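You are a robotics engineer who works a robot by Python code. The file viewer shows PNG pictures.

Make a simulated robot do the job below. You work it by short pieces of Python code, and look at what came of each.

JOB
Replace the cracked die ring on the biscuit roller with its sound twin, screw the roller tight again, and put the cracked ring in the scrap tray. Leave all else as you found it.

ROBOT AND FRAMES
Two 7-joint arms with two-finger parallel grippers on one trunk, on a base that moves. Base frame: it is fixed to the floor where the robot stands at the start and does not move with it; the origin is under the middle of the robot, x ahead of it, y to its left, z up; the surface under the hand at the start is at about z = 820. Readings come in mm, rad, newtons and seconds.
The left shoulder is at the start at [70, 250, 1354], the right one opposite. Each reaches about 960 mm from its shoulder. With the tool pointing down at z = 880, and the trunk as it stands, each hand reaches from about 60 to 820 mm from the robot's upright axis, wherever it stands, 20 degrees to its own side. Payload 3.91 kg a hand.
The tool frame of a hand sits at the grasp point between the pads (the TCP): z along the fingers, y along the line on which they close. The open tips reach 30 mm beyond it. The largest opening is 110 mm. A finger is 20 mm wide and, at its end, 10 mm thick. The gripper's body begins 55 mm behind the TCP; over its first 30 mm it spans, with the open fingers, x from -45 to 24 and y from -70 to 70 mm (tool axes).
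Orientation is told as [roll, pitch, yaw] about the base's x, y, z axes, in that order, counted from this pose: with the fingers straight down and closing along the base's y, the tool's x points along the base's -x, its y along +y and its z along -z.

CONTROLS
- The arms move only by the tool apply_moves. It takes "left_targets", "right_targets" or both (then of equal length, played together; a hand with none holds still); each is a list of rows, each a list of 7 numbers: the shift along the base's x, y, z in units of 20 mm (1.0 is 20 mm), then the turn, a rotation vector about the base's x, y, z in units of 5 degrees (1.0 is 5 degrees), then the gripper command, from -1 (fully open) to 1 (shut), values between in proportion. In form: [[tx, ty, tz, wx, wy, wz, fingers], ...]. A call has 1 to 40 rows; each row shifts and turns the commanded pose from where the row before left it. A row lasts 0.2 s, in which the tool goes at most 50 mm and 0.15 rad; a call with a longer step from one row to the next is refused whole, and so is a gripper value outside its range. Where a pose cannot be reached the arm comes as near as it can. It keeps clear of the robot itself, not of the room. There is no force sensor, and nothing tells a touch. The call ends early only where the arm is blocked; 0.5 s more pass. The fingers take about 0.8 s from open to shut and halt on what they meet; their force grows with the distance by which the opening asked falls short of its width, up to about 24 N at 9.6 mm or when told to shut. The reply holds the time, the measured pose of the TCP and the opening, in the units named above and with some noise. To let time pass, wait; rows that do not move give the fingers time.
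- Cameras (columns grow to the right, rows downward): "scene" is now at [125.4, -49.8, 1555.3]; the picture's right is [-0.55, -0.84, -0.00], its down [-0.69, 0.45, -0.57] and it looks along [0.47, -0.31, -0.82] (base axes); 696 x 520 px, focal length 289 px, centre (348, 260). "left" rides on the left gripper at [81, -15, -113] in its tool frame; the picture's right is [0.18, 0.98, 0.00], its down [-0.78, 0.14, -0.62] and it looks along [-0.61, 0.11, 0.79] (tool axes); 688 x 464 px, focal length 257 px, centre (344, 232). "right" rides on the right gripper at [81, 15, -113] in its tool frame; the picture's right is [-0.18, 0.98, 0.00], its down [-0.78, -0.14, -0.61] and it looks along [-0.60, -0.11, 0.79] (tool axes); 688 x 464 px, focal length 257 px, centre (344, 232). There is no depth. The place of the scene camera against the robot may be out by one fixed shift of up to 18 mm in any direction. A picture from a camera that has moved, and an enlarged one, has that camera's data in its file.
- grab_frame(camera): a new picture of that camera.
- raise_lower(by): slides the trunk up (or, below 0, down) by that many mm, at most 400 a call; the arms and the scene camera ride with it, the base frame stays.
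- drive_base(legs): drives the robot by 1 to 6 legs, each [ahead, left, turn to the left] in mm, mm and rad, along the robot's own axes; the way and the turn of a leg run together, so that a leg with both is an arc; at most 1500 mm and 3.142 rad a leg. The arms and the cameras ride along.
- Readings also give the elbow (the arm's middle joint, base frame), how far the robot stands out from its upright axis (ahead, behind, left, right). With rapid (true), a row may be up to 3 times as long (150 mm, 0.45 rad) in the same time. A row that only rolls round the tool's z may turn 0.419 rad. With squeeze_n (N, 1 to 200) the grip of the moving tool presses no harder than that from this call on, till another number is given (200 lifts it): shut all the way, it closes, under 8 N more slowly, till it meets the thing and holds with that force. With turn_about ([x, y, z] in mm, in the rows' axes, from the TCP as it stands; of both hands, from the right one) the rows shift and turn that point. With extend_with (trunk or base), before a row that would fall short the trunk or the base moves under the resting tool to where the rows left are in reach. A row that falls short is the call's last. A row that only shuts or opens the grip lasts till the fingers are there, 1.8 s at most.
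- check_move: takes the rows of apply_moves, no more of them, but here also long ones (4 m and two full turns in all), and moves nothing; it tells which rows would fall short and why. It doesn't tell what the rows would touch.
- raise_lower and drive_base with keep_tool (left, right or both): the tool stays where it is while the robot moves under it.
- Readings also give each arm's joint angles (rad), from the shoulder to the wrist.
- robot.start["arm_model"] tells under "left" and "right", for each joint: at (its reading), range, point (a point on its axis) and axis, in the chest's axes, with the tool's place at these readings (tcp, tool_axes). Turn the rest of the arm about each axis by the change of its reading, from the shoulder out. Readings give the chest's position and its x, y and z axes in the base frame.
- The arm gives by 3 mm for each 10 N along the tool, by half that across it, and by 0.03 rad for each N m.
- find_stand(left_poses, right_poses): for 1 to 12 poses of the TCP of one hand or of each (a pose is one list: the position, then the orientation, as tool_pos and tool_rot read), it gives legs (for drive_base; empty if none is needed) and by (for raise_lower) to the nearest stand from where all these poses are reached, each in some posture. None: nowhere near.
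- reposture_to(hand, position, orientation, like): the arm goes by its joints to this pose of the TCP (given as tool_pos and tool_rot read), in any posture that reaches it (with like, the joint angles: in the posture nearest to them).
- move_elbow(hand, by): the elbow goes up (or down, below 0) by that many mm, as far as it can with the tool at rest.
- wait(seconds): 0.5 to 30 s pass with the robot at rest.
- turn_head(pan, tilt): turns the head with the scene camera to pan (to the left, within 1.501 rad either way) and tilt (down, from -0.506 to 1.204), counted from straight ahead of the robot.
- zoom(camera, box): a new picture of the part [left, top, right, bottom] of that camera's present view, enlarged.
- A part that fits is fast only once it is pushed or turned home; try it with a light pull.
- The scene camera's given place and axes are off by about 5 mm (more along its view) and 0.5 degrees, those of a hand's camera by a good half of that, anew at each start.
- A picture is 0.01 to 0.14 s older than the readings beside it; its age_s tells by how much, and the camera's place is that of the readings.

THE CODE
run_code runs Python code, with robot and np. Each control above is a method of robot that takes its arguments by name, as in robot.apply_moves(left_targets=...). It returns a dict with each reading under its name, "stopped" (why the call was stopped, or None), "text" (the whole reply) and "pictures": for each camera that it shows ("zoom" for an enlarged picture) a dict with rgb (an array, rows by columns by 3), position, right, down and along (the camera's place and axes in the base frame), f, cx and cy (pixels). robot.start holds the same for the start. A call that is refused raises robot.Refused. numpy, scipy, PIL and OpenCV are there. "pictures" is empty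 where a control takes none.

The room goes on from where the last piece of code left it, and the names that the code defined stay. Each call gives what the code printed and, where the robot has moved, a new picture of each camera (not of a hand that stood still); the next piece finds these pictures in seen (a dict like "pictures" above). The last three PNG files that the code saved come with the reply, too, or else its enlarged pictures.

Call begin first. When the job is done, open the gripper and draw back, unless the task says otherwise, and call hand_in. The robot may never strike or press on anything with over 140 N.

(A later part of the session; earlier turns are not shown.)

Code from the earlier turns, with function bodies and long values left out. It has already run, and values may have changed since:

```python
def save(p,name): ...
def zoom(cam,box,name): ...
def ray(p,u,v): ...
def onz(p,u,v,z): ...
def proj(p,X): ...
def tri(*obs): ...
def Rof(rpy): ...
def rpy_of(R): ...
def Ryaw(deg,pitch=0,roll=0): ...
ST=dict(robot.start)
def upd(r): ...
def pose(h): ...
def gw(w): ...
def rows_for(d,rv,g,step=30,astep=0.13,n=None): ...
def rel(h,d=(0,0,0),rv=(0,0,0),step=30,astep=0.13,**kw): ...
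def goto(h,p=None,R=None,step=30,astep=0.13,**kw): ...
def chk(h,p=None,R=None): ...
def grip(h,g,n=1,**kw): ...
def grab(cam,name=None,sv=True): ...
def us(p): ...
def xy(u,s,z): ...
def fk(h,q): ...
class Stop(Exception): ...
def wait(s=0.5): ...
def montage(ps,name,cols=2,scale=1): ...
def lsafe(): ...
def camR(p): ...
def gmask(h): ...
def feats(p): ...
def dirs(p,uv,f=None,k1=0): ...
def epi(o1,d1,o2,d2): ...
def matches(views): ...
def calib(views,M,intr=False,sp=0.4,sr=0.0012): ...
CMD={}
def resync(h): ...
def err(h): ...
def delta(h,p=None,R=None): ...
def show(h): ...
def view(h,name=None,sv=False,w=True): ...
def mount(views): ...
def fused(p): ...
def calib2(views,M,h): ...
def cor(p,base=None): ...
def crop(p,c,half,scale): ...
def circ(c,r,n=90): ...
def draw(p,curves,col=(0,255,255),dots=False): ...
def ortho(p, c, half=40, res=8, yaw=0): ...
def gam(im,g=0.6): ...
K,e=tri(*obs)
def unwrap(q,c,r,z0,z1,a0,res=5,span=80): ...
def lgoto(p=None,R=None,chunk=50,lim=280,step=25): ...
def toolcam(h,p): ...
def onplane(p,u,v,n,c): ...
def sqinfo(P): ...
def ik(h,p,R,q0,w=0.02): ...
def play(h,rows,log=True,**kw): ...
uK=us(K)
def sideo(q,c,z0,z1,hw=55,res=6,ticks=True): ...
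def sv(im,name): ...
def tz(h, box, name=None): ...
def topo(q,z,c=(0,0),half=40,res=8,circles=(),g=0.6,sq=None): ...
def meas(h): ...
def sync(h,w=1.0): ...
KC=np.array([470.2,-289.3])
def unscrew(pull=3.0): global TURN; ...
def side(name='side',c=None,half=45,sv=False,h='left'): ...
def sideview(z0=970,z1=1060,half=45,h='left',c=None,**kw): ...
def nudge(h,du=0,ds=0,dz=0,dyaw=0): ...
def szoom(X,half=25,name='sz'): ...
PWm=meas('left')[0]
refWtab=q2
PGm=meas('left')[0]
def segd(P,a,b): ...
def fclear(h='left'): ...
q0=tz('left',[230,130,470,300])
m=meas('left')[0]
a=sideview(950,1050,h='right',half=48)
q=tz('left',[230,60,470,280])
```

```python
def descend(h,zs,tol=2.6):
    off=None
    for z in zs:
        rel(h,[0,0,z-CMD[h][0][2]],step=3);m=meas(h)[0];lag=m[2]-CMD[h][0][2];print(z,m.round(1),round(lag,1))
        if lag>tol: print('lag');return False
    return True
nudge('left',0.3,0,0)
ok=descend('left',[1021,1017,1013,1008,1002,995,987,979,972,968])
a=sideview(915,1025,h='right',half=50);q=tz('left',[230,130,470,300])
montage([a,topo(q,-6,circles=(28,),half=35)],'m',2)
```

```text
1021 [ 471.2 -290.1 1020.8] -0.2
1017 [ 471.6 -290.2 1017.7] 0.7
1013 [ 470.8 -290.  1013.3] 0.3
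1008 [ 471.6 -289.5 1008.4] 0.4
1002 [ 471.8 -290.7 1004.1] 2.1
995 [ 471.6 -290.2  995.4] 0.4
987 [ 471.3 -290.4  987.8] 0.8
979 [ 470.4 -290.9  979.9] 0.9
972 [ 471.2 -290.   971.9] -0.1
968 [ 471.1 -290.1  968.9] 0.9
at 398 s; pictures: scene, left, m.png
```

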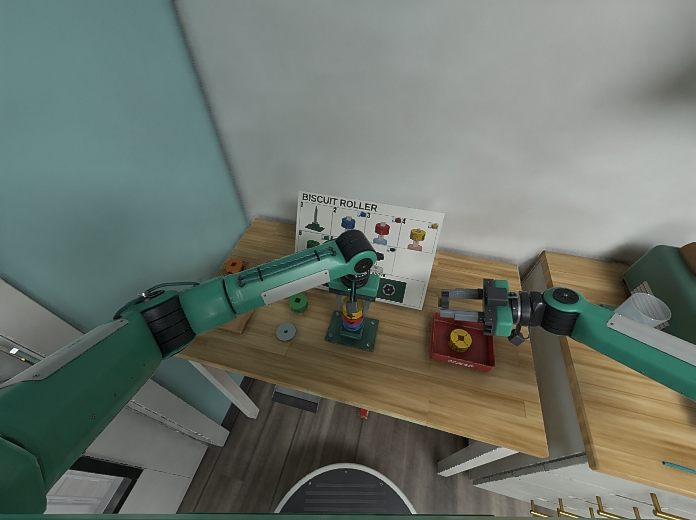

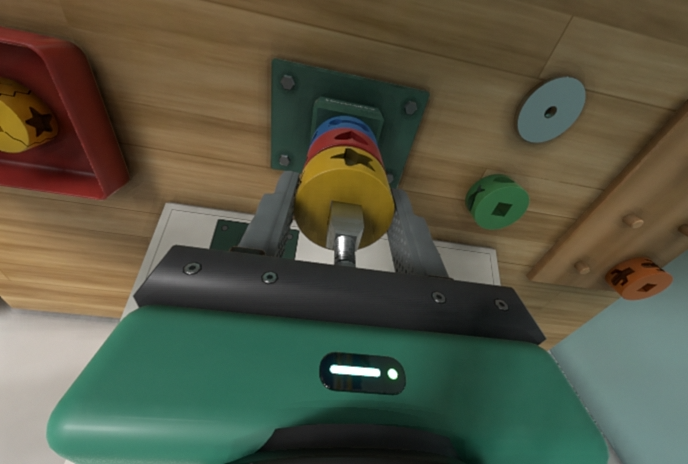

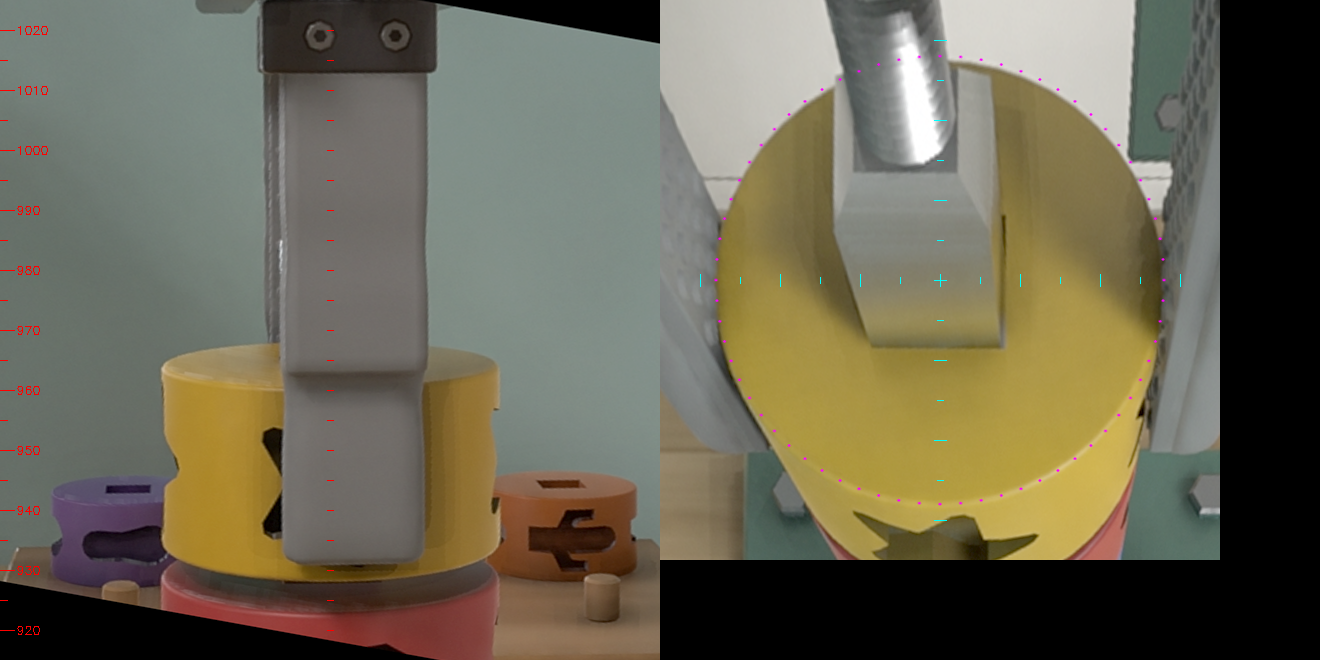

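```python
descend('left',[965,963,961.5],tol=3)
a=sideview(915,1025,h='right',half=50)
rel('left',[0,0,1.5]);grip('left',gw(76))
rel('left',[0,0,95],step=12);sync('left',0.6)
b=sideview(915,1025,h='right',half=50)
lgoto([PGm[0],PGm[1],1055],Ryaw(-13.5),chunk=70,lim=285)
lgoto([PGm[0],PGm[1],895],None,chunk=60,lim=285);wait(0.5);sync('left',0.7)
goto('left',[PGm[0]+0.7,PGm[1],856],Ryaw(-13.5),step=8);wait(0.5);m=meas('left')[0];print(m);show('left')
q=tz('left',[230,130,470,300])
montage([a,b,topo(q,-6,circles=(28,),half=40)],'m',3)
```

```text
965 [ 471.7 -290.7  965.9] 0.9
963 [ 471.2 -290.1  964.6] 1.6
961.5 [ 471.2 -290.2  964.5] 3.0
lag
elbow s 223
elbow s 185
[ 551.283 -123.252  855.369]
left cmd [ 552.9 -123.3  856. ] [  0.    0.  -13.5] err [-1.7 -0.2  0.   2.7 -5.8 -3.4] w 76.3 q [ 0.83  0.37 -1.23  1.16  0.92 -1.33  0.5 ] elb [ 271.  104. 1147.] t 411.1
at 411 s; pictures: scene, left, m.png
```

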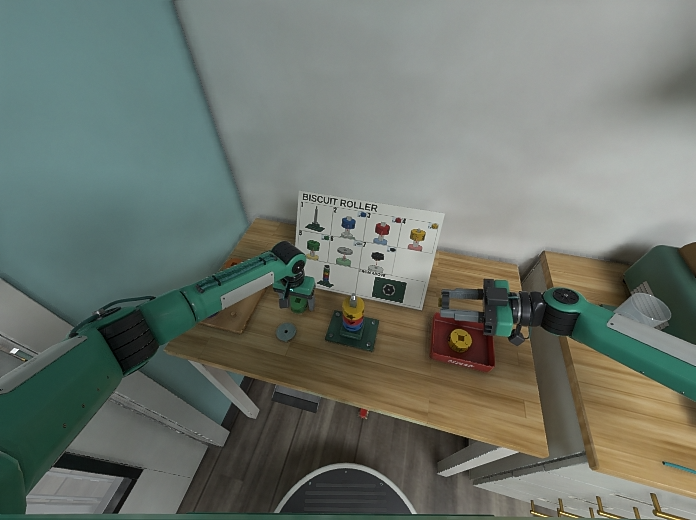

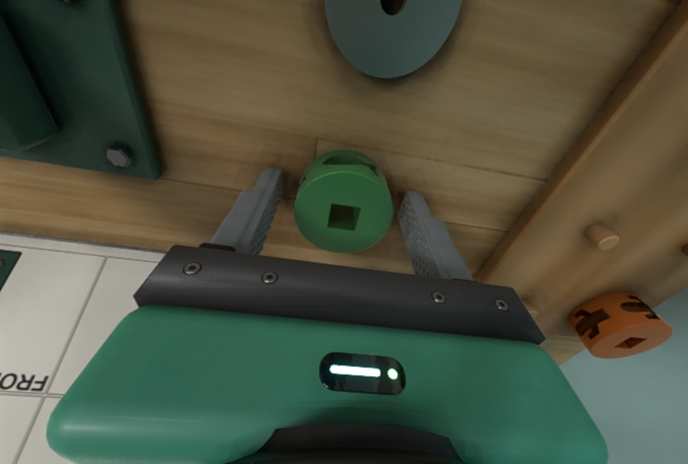

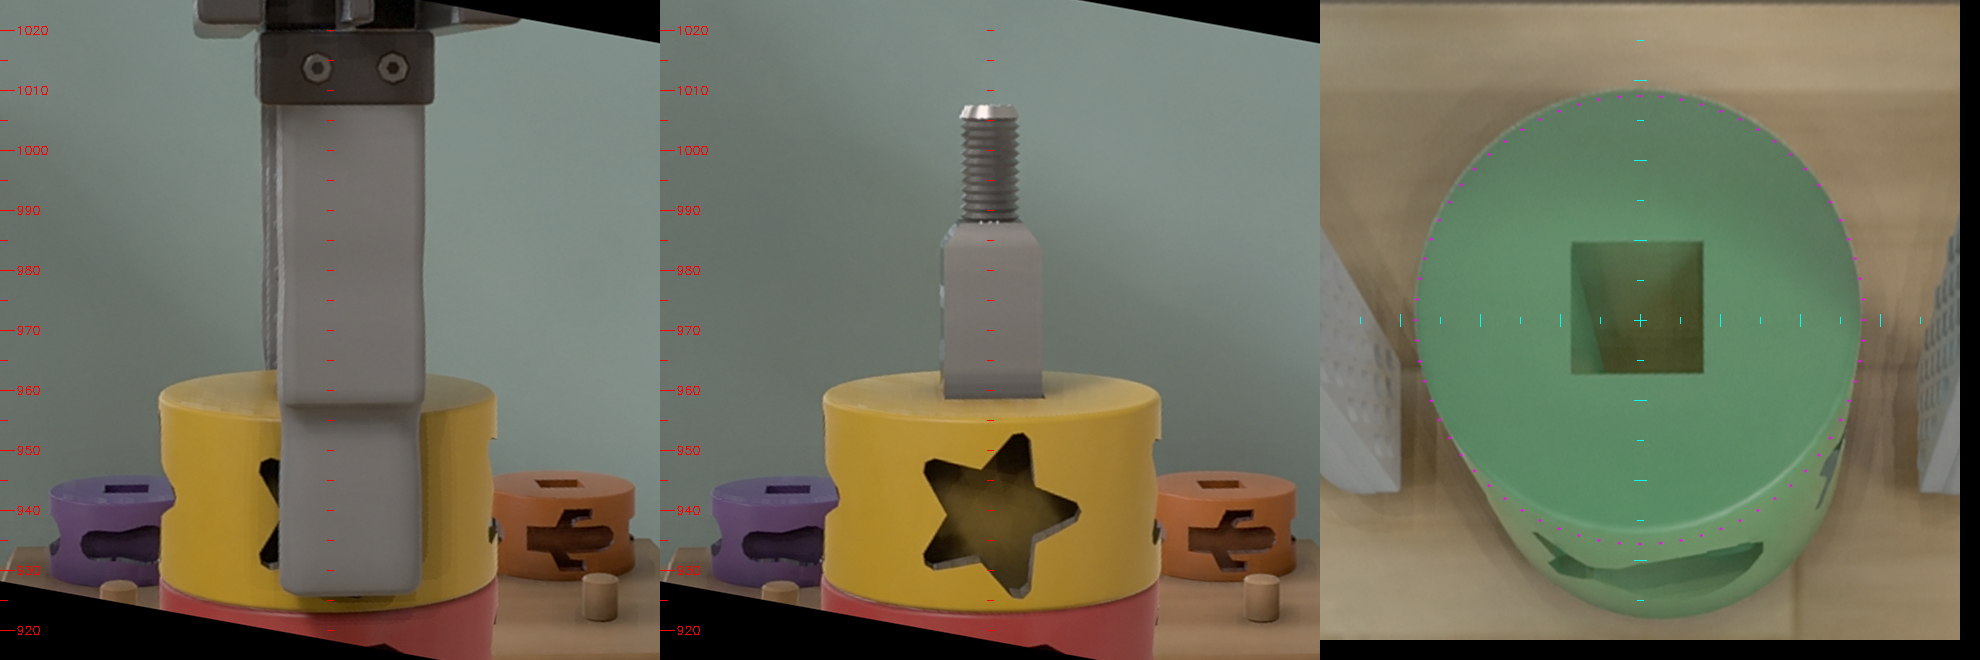

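```python
nudge('left',1.2,0.3,0)
grip('left',1.0);show('left');print(meas('left')[0])
rel('left',[0,0,15],step=5)
lgoto([PGm[0],PGm[1],1065],None,chunk=60,lim=285)
lgoto([K[0],K[1],1065],Ryaw(-13.5),chunk=70);wait(0.5);sync('left',0.7)
goto('left',[K[0]+0.8,K[1]-0.4,1049],Ryaw(-13.5),step=6);wait(0.5);m=meas('left')[0];print(m);show('left')
a=sideview(950,1050,h='right',half=48);q=tz('left',[230,60,470,280])
montage([a,topo(q,960-m[2],circles=(28,),half=35),topo(q,-6,circles=(28,),half=35)],'m',3)
```

```text
left cmd [ 554.1 -123.3  856. ] [  0.    0.  -13.5] err [-1.6 -1.  -2.3 -3.4 -1.2 -3.4] w 55.2 q [ 0.83  0.37 -1.22  1.15  0.92 -1.32  0.5 ] elb [ 274.  106. 1146.] t 413.1
[ 553.271 -123.668  853.957]
elbow s 225
elbow s 130
[ 470.242 -289.387 1048.365]
left cmd [ 470.7 -289.9 1049. ] [  0.    0.  -13.5] err [-0.8  0.5 -0.7 -3.9 -3.2 -3.4] w 55.2 q [ 0.98  0.22 -1.22  1.59  0.98 -1.75  0.97] elb [ 319.   48. 1185.] t 422.4
at 422 s; pictures: scene, left, m.png
```

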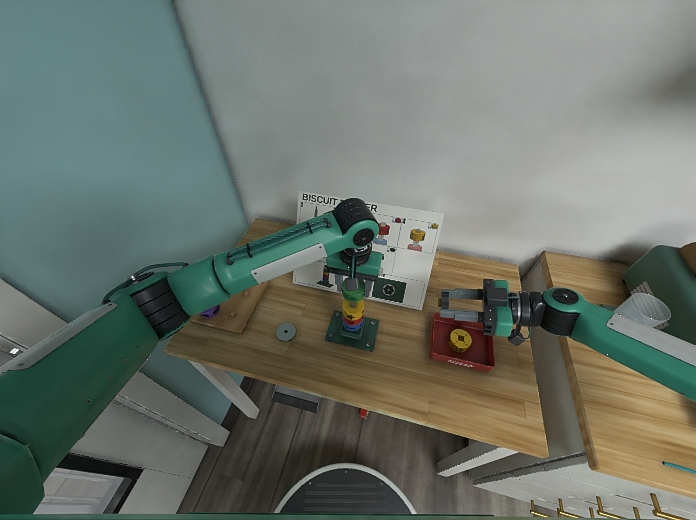

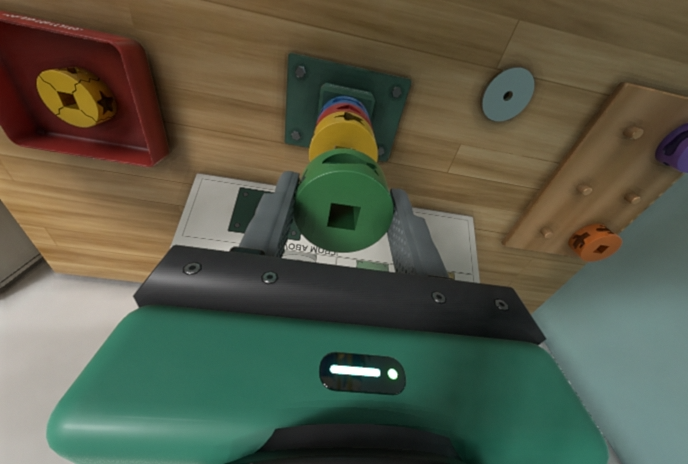

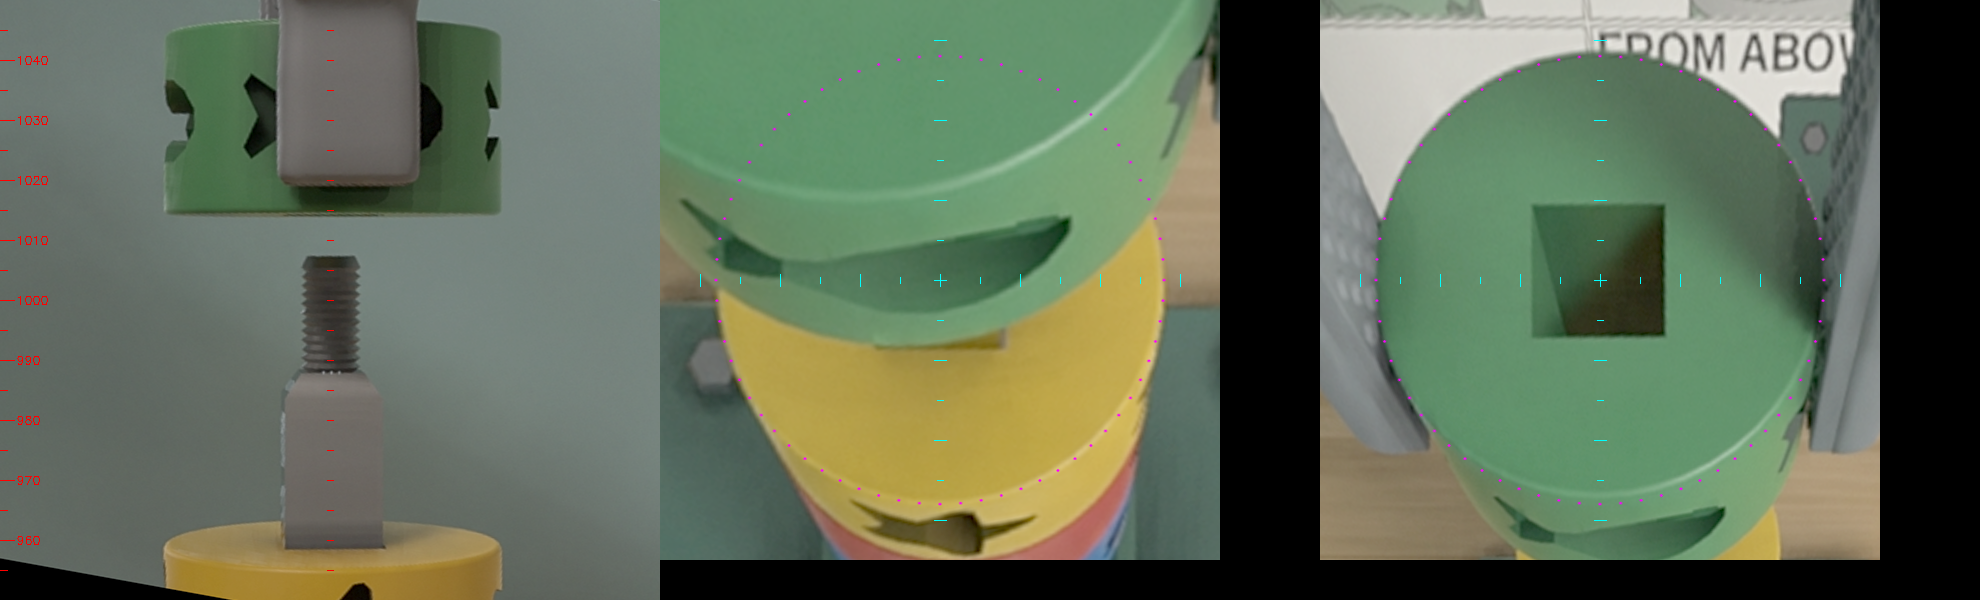

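```python
rel('left',[0,0,-23],step=5);wait(0.5)
a=sideview(950,1050,h='right',half=48)
ok=descend('left',[1021,1017,1013,1008,1002,997])
if ok: descend('left',[994.5,992.5,991],tol=2.8)
b=sideview(950,1050,h='right',half=48)
montage([a,b],'m',2)
```

```text
1021 [ 471.  -290.3 1020.5] -0.5
1017 [ 469.6 -289.5 1015.8] -1.2
1013 [ 470.2 -289.9 1012.7] -0.3
1008 [ 470.6 -289.2 1007.6] -0.4
1002 [ 471.1 -290.7 1001.8] -0.2
997 [ 471.  -289.4  996.6] -0.4
994.5 [ 470.8 -290.5  994.6] 0.1
992.5 [ 470.8 -290.4  994.5] 2.0
991 [ 470.8 -290.5  994.5] 3.5
lag
at 430 s; pictures: scene, left, m.png
```

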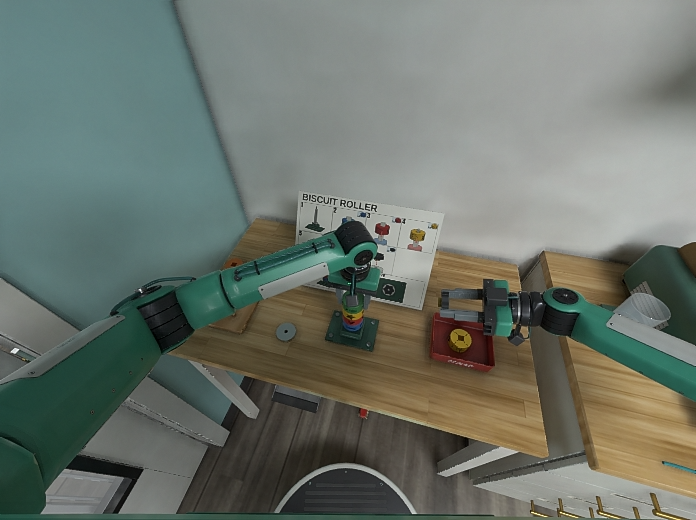

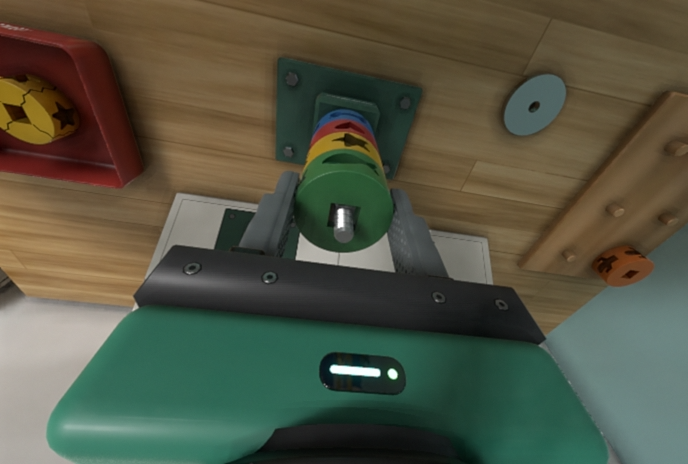

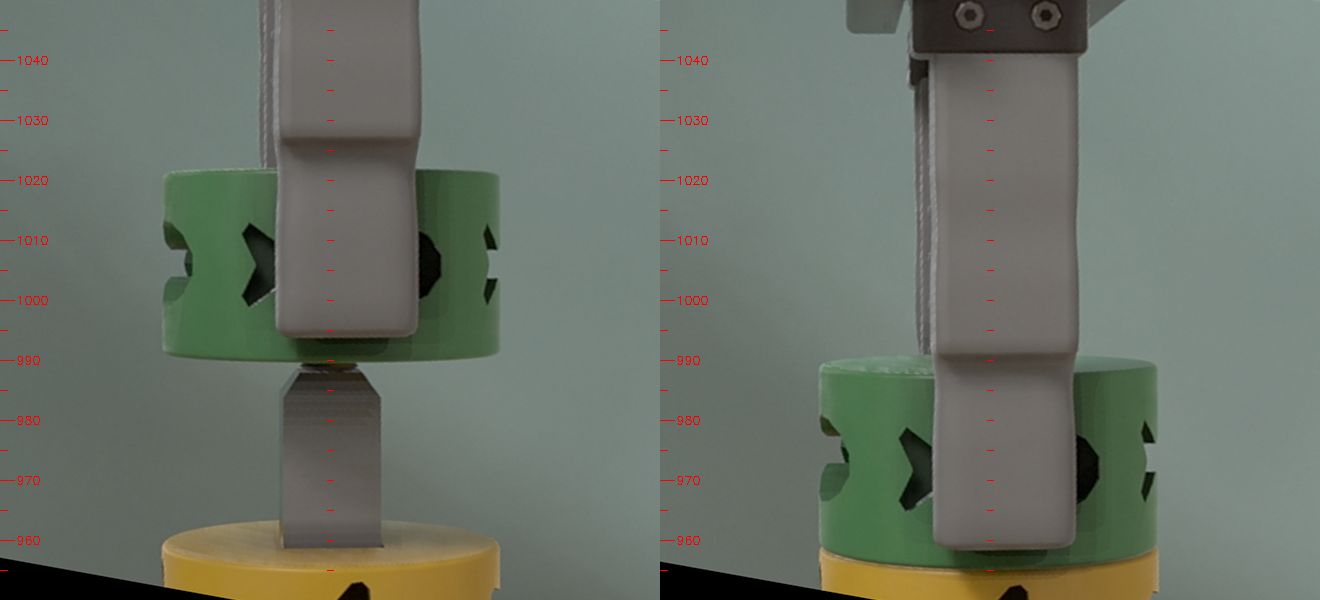

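```python
rel('left',[0,0,2.5]);grip('left',gw(76))
rel('left',[0,0,65],step=12);sync('left',0.6)
lgoto([PWm[0],PWm[1],1045],Ryaw(-14.5),chunk=70,lim=290)
lgoto([PWm[0],PWm[1],880],None,chunk=60,lim=290);wait(0.5);sync('left',0.7)
goto('left',[PWm[0]+0.7,PWm[1]+0.3,858],Ryaw(-14.5),step=8);wait(0.5);sync('left',0.5);m=meas('left')[0];print(m);show('left')
goto('left',[PWm[0]+0.7,PWm[1]+0.3,853],Ryaw(-14.5),step=3);wait(0.5);m=meas('left')[0];print(m);show('left')
q=tz('left',[240,120,460,280])
montage([topo(q,828-m[2],circles=(5,28),half=35),topo(refWtab,828-850.3,circles=(5,28),half=35)],'m',2)
```

```text
elbow s 267
elbow s 232
[462.065 -97.632 857.836]
left cmd [461.9 -97.4 857.9] [ -0.   -0.1 -14.6] err [ 0.3 -0.7 -0.3  0.7 -2.2 -2.4] w 75.8 q [ 0.72  0.56 -1.25  1.51  0.87 -1.35  0.65] elb [ 223.  175. 1143.] t 441.1
[460.72  -96.423 853.906]
left cmd [461.7 -97.3 853. ] [  0.    0.  -14.5] err [-0.4  0.4  0.8  0.2  1.   5.1] w 75.8 q [ 0.71  0.56 -1.25  1.49  0.87 -1.34  0.65] elb [ 223.  175. 1138.] t 442.4
at 442 s; pictures: scene, left, m.png
```

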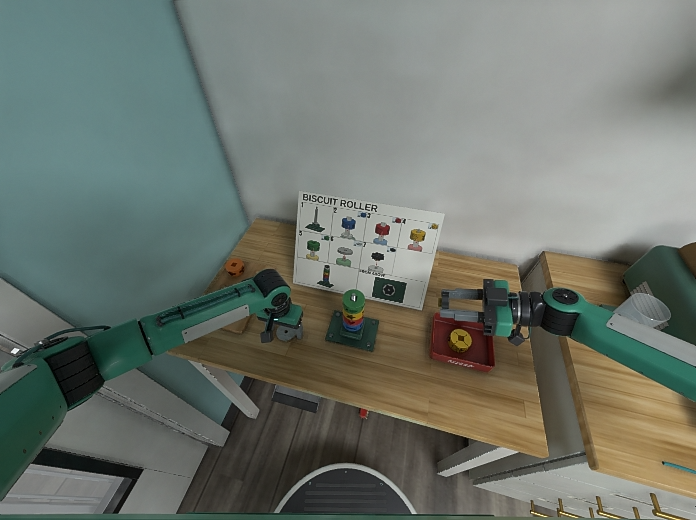

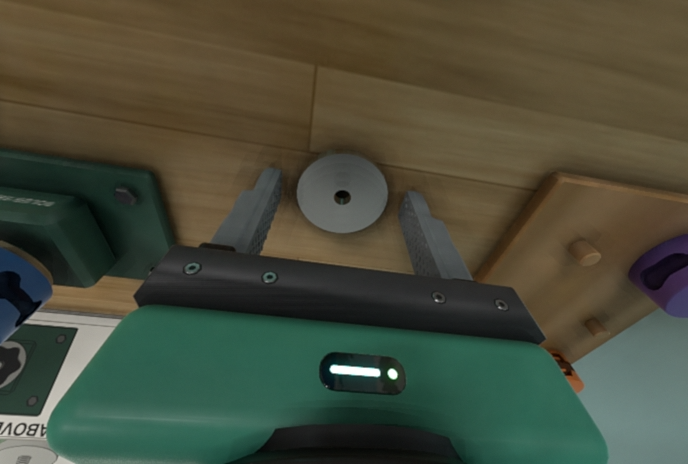

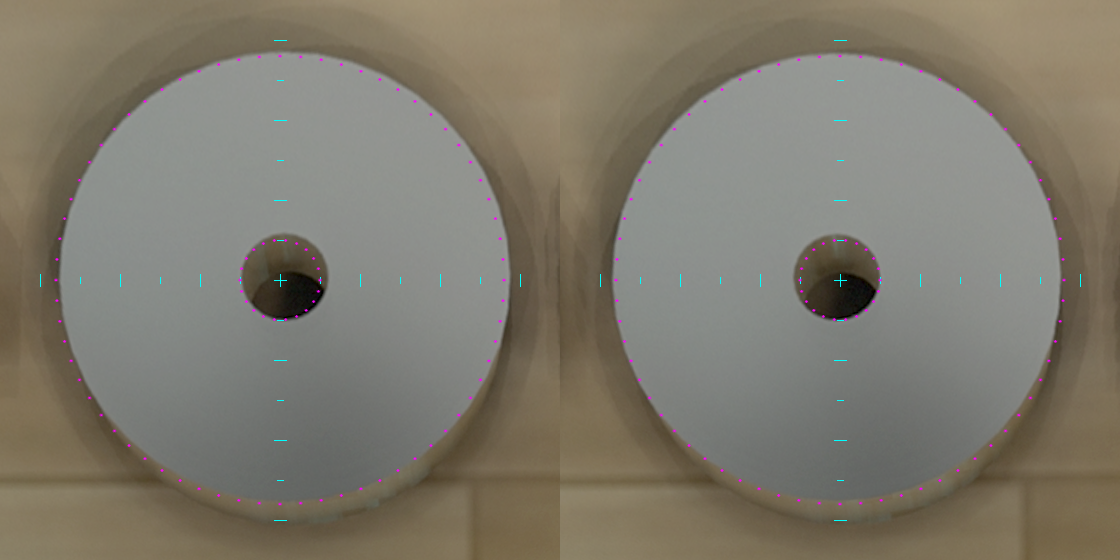

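```python
nudge('left',0,-0.6,-2.0);print(meas('left')[0])
grip('left',1.0);show('left');q0=tz('left',[240,120,460,280])
rel('left',[0,0,15],step=5);q1=tz('left',[240,120,460,280]);show('left')
montage([topo(q0,-23,circles=(5,28),half=35),topo(q1,-23,circles=(5,28),half=35)],'m',2)
```

```text
[461.382 -97.077 852.157]
left cmd [461.5 -97.8 851. ] [  0.    0.  -14.5] err [-0.   0.9  1.   2.2  4.6  6.1] w 55.6 q [ 0.71  0.55 -1.25  1.49  0.87 -1.34  0.65] elb [ 223.  174. 1141.] t 444.3
left cmd [461.5 -97.8 866. ] [  0.    0.  -14.5] err [ 0.3 -0.3  1.3  2.2  4.6  8.1] w 55.6 q [ 0.72  0.56 -1.24  1.52  0.88 -1.37  0.66] elb [ 223.  177. 1142.] t 445.3
at 445 s; pictures: scene, left, m.png
```

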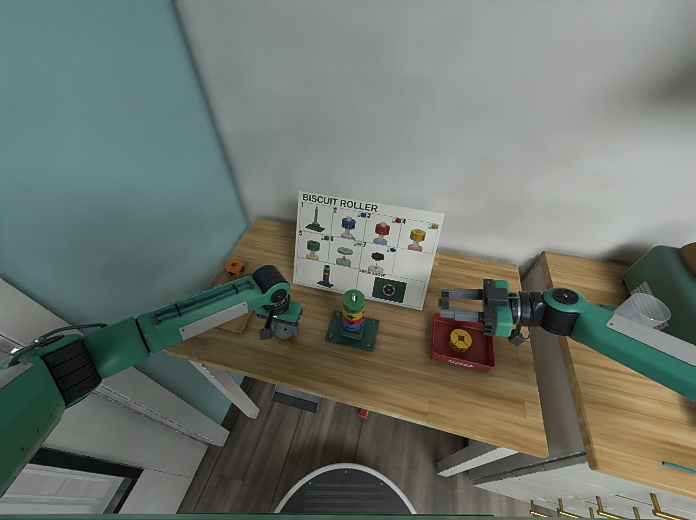

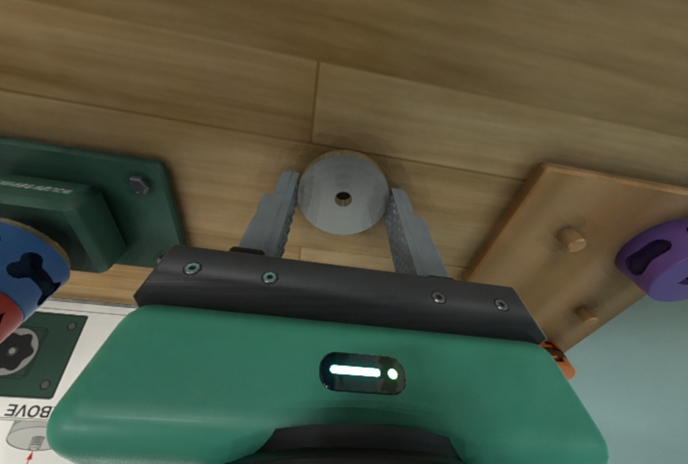

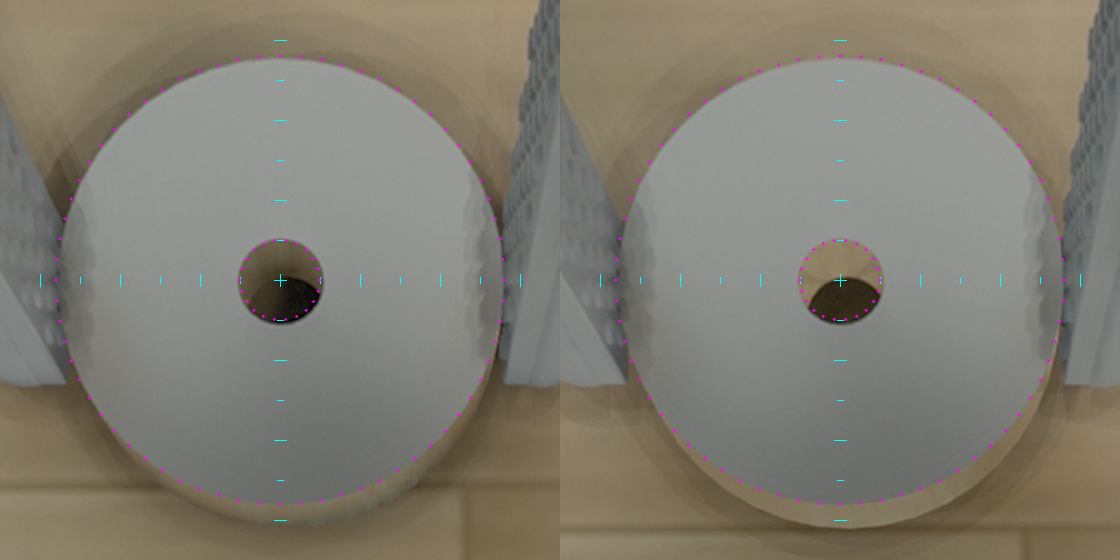

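```python
lgoto([PWm[0]+10,PWm[1]-15,1060],None,chunk=50,lim=290)
lgoto([K[0],K[1],1060],Ryaw(-14.5),chunk=60);wait(0.5);sync('left',0.7)
goto('left',[K[0]+0.6,K[1]-0.3,1043],Ryaw(-14.5),step=5);wait(0.5);m=meas('left')[0];print(m);show('left')
def wcheck():
    m=meas('left')[0];print(m)
    a=sideview(975,1035,h='right',half=32,hw=40,res=10);q=tz('left',[250,100,450,260])
    montage([a,topo(q,990-m[2],circles=(28,),half=35),topo(q,-24,circles=(5,28),half=35)],'m',3)
wcheck()
```

```text
elbow s 257
elbow s 128
[ 470.355 -289.088 1043.528]
left cmd [ 470.5 -289.8 1043. ] [  0.    0.  -14.5] err [-0.6  0.7  0.4  3.1 -3.9 -0.9] w 55.6 q [ 0.97  0.22 -1.22  1.58  0.97 -1.74  0.94] elb [ 316.   48. 1180.] t 453.8
[ 470.355 -289.088 1043.528]
at 454 s; pictures: scene, left
```

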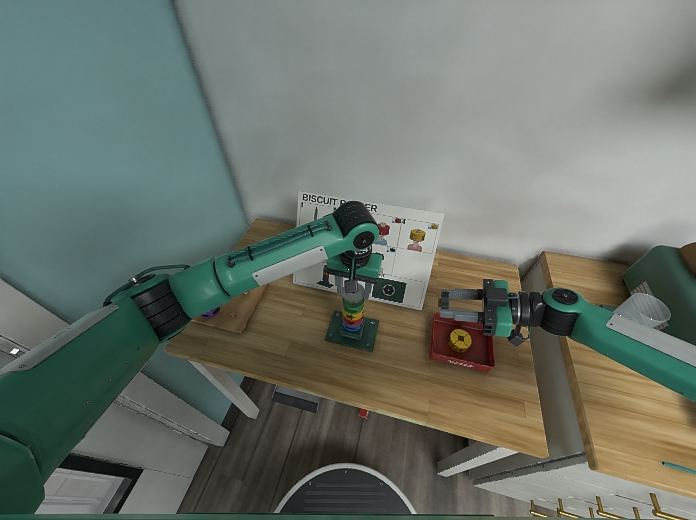

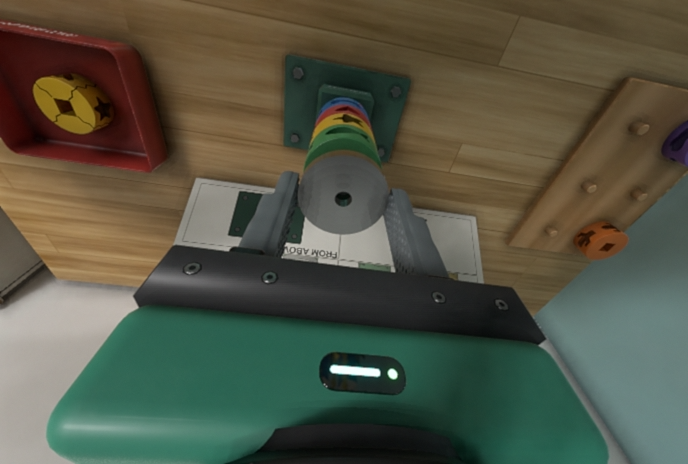

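View /workdir/runs/start0/m.png

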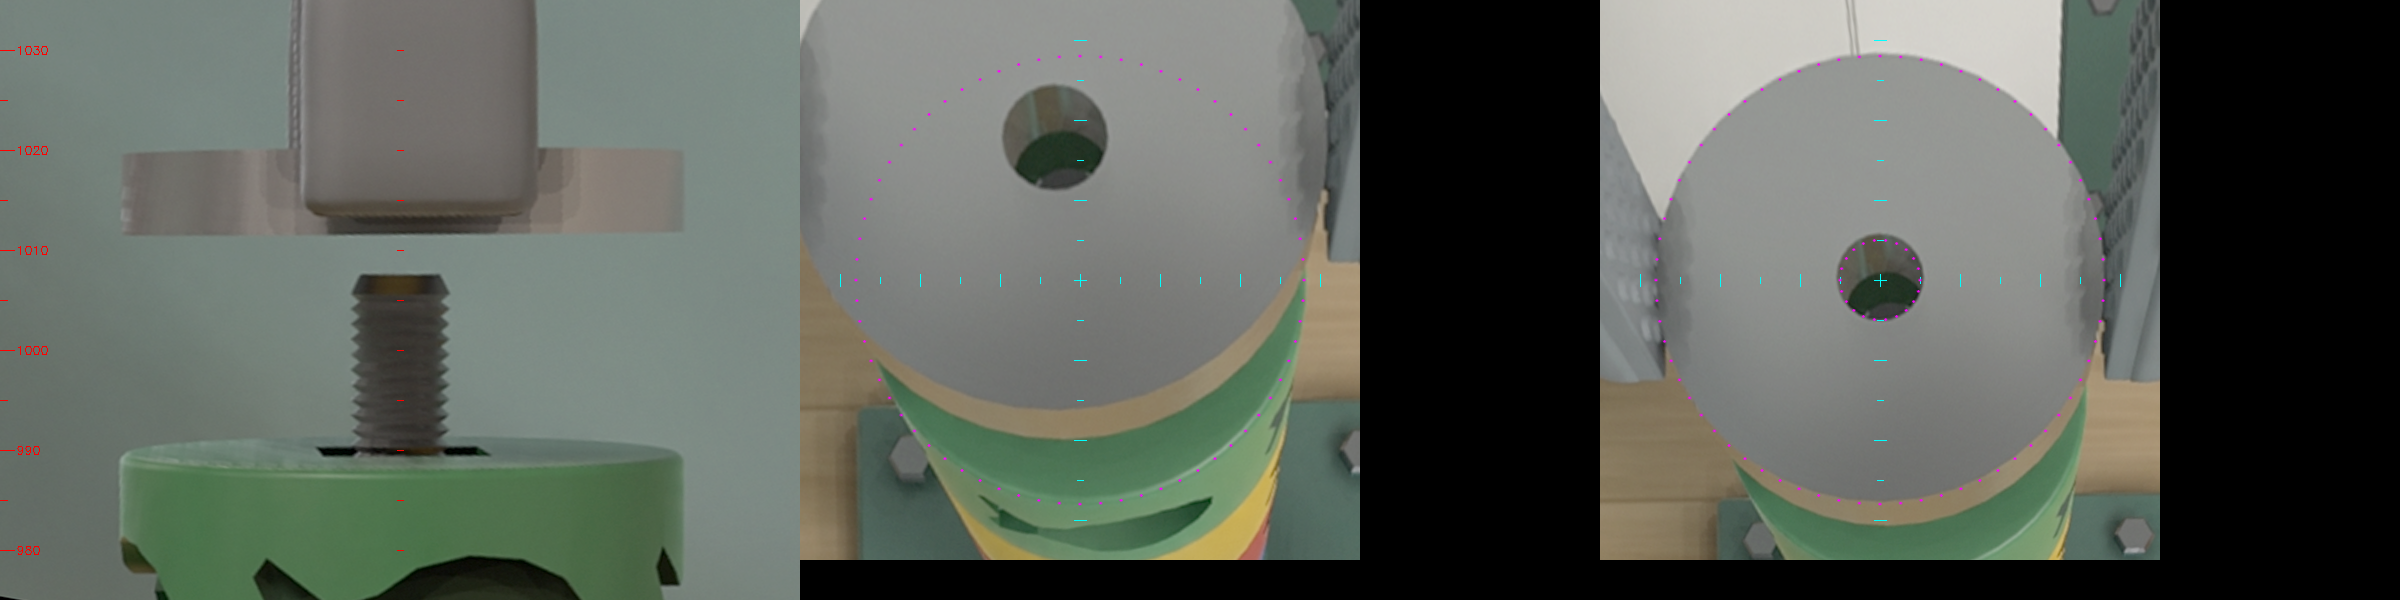

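```python
nudge('left',0,-0.3,0)
ok=descend('left',[1040,1038,1036,1034,1031,1028,1025],tol=2.8)
def wcheck():
    m=meas('left')[0];print(m)
    a=sideview(975,1035,h='right',half=32,hw=40,res=9);q=tz('left',[250,100,450,260])
    montage([a,topo(q,-24,circles=(5,28),half=35)],'m',2)
wcheck()
```

```text
1040 [ 470.1 -289.9 1039.3] -0.7
1038 [ 469.1 -289.1 1037.2] -0.8
1036 [ 470.7 -290.2 1036.1] 0.1
1034 [ 469.8 -290.6 1034.2] 0.2
1031 [ 470.2 -290.  1030.9] -0.1
1028 [ 469.8 -289.8 1027.6] -0.4
1025 [ 470.2 -289.5 1026. ] 1.0
[ 470.246 -289.547 1025.97 ]
at 459 s; pictures: scene, left, m.png
```

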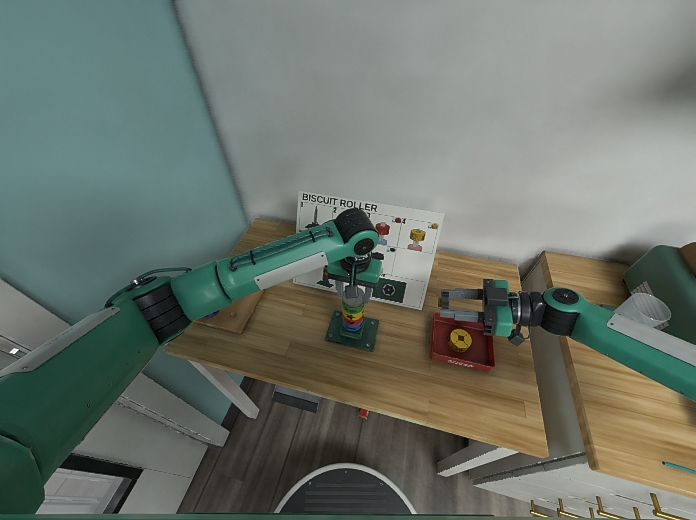

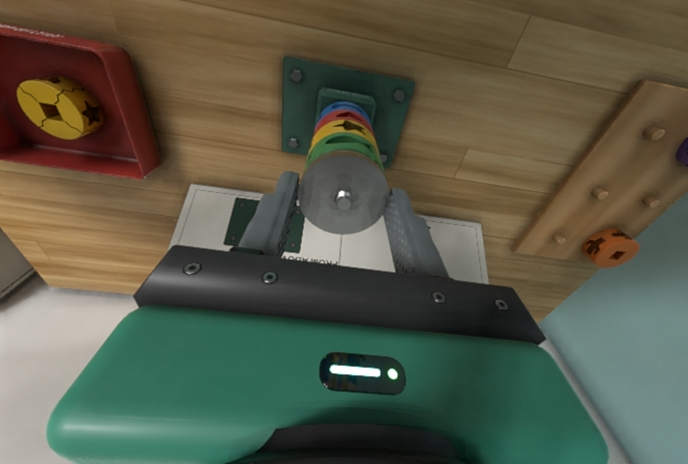

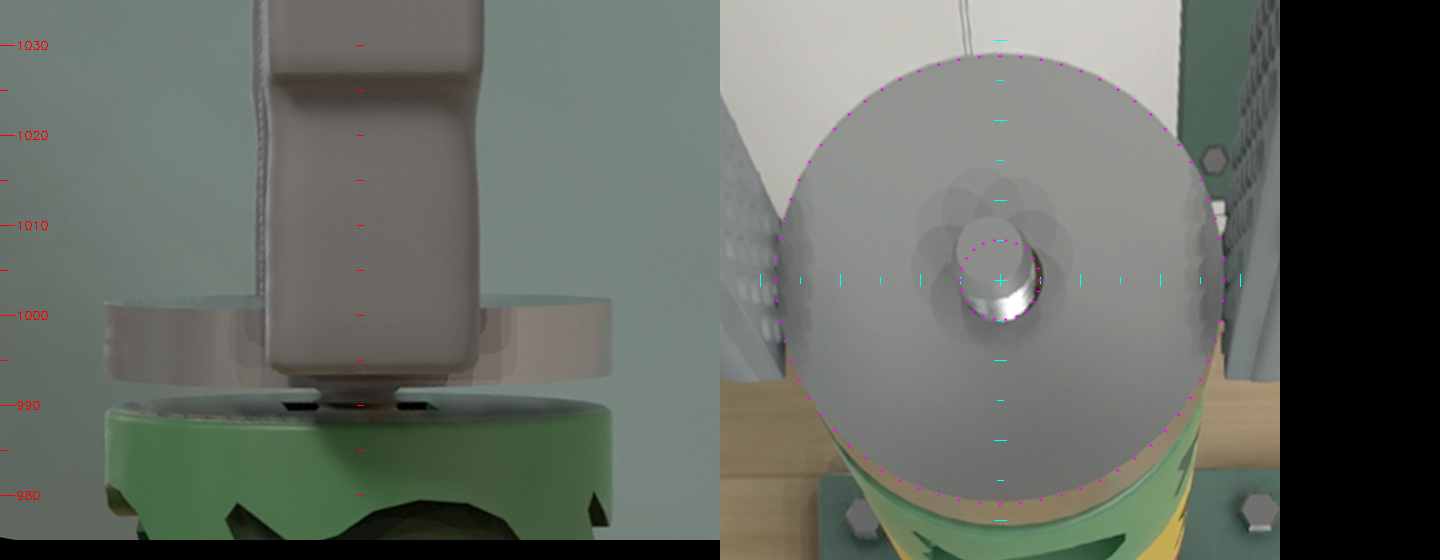

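```python
descend('left',[1022,1020],tol=3)
rel('left',[0,0,1.2]);grip('left',gw(80))
rel('left',[0,0,55],step=10);sync('left',0.6)
a=sideview(950,1040,h='right')
grip('left',-1.0)
lgoto(xy(uK[0],-100,1080),Ryaw(-60),chunk=60,lim=285)
lgoto(xy(uK[0],20,1060),Ryaw(-105,-35),chunk=50,lim=285);show('left')
lgoto(xy(uK[0],60,1020),Ryaw(-105,-60),chunk=40,lim=285);show('left');wait(0.5)
b=sideview(950,1040,h='left');montage([a,b],'m',2)
```

```text
1022 [ 470.4 -290.  1023. ] 1.0
1020 [ 470.  -289.1 1021.3] 1.3
elbow s 183
elbow s 274
left cmd [ 515.8 -117.1 1060. ] [   0.  -35. -105.] err [-0.6  1.   2.6 -2.3 -0.2 -3.8] w 110.3 q [ 0.91  0.69 -1.04  1.55  1.63 -1.36 -1.17] elb [ 249.  217. 1212.] t 468.5
elbow s 257
left cmd [ 526.1  -78.4 1020. ] [   0.  -60. -105.] err [ 1.1  0.6  1.9  1.3  4.3 -0.2] w 110.3 q [ 0.74  0.65 -0.86  1.25  1.99 -1.41 -1.58] elb [ 220.  208. 1165.] t 470.2
at 471 s; pictures: scene, left, m.png
```

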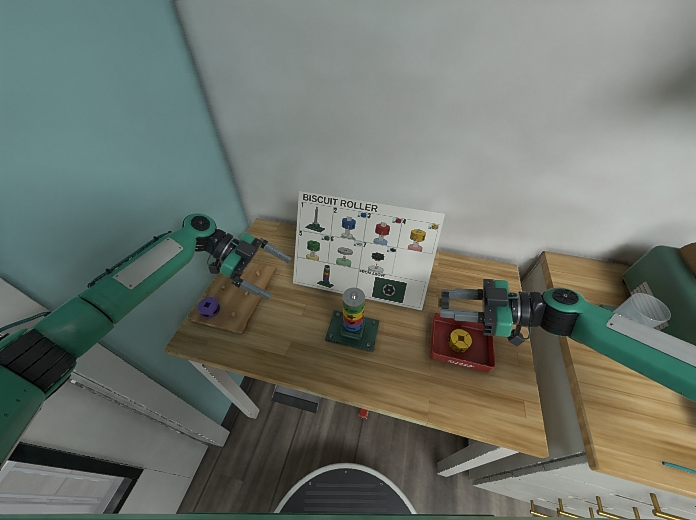

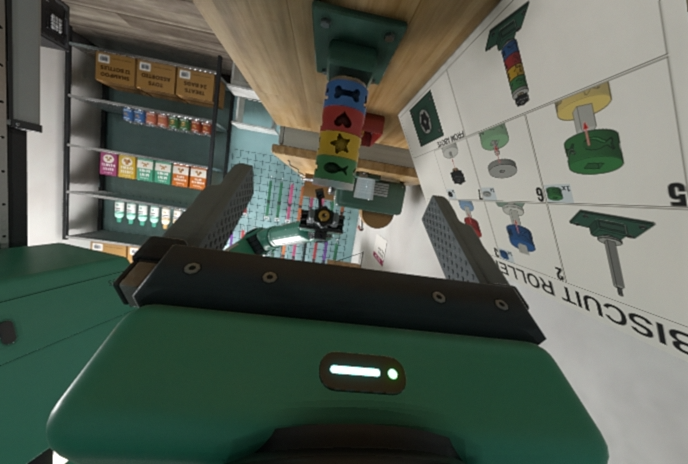

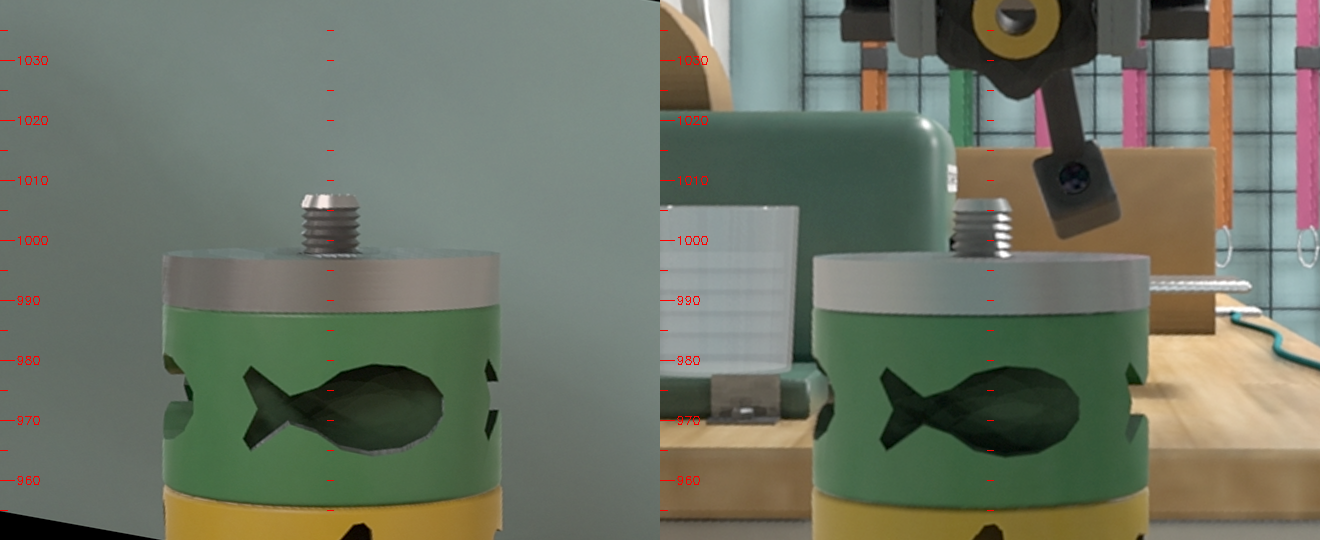

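```python
sync('right')
goto('right',xy(uK[0],-300,1110),Ryaw(75),step=25);show('right')
goto('right',[KC[0],KC[1],1085],Ryaw(166.5),step=25);wait(0.5);sync('right',0.7)
goto('right',[KC[0],KC[1],1048],Ryaw(166.5),step=8);wait(0.5);sync('right',0.4);show('right')
def kcheck(name='m'):
    m=meas('right')[0];print(m)
    a=sideview(985,1045,h='left',half=32,hw=38,res=8);q=tz('right',[250,110,440,270])
    montage([a,topo(q,998-m[2],circles=(28,),half=35),topo(q,-11,circles=(5.3,24),half=35)],name,3)
kcheck()
```

```text
right cmd [ 433.2 -426.2 1110. ] [-0.  0. 75.] err [-1.1 -0.5 -4.6  1.9 -4.6  5. ] w 40.6 q [ 1.32  0.72 -1.54  1.98  1.34 -1.52 -0.05] elb [ 292. -770. 1318.] t 474.1
right cmd [ 469.6 -290.  1047.8] [ -0.    0.1 166.5] err [-1.5 -1.5 -0.1  0.5 -1.5 -2. ] w 40.6 q [ 1.33  0.36 -1.68  1.66  1.31 -1.4  -1.56] elb [ 363. -643. 1308.] t 480.3
[ 468.576 -291.047 1047.578]
at 480 s; pictures: scene, right, m.png
```

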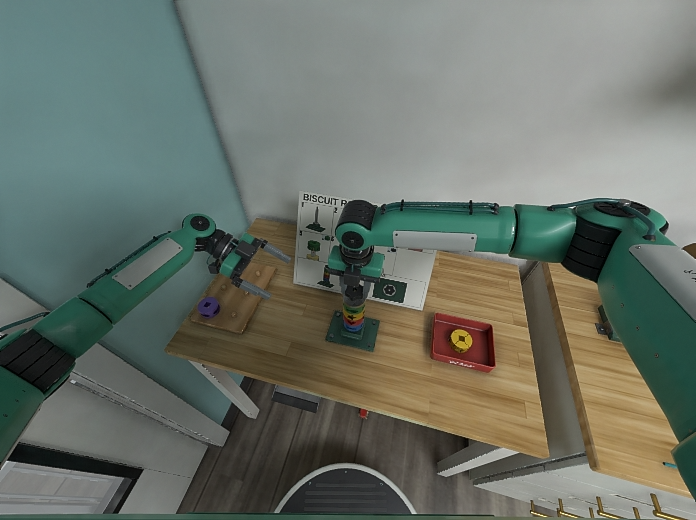

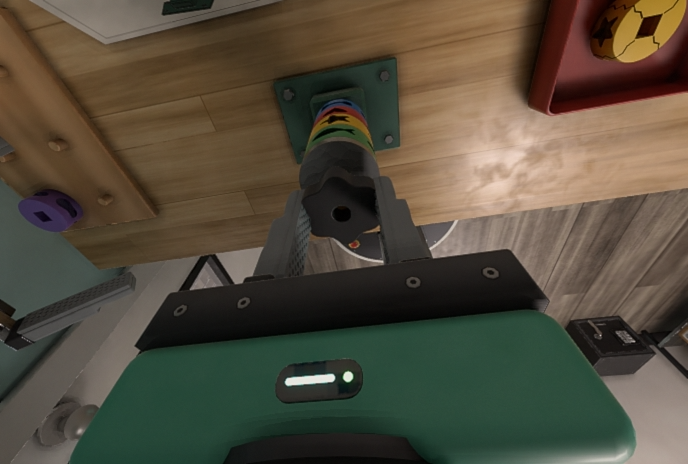

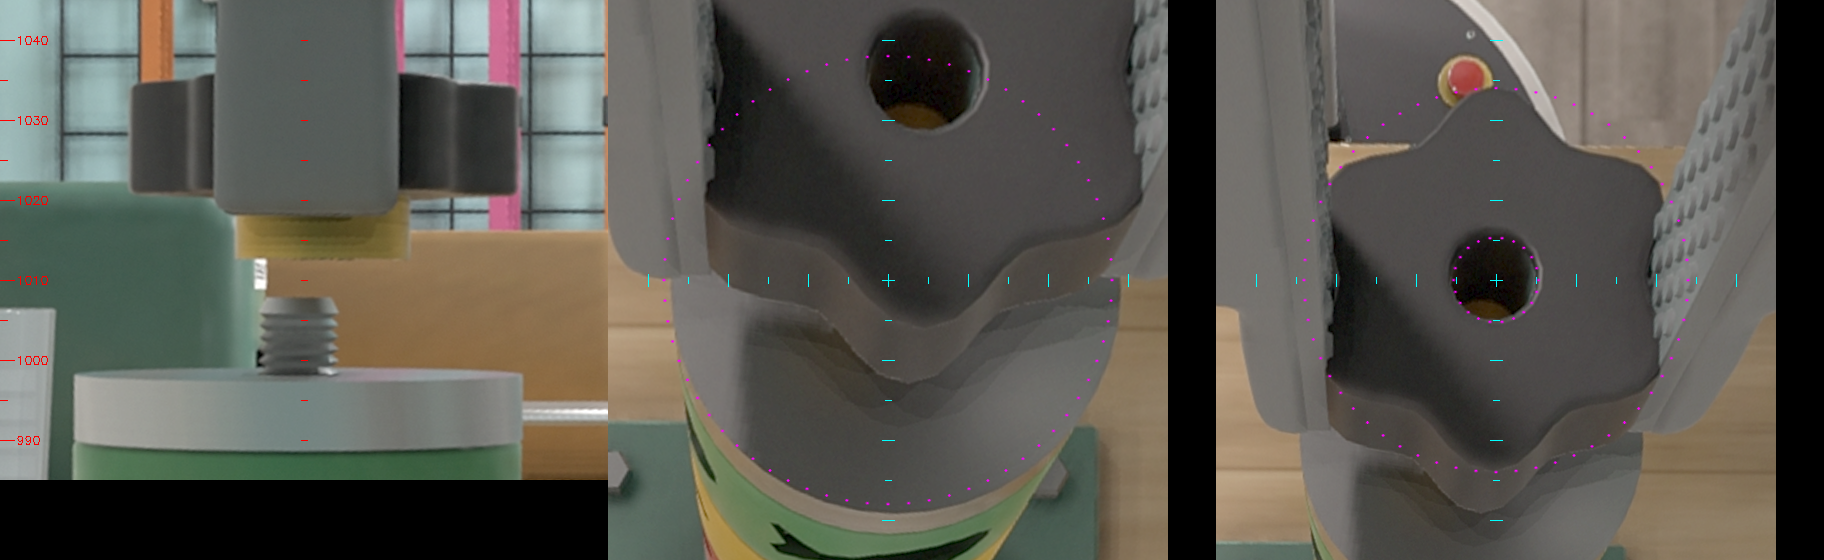

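```python
nudge('right',2.9,0.9,-2.5);show('right');kcheck()
```

```text
right cmd [ 472.6 -289.9 1045.3] [ -0.    0.1 166.5] err [-1.7 -1.2  0.9  0.2 -2.5 -2. ] w 40.6 q [ 1.32  0.35 -1.68  1.65  1.31 -1.4  -1.57] elb [ 362. -641. 1305.] t 481.4
[ 470.997 -291.548 1046.643]
at 481 s; pictures: scene, right, m.png
```

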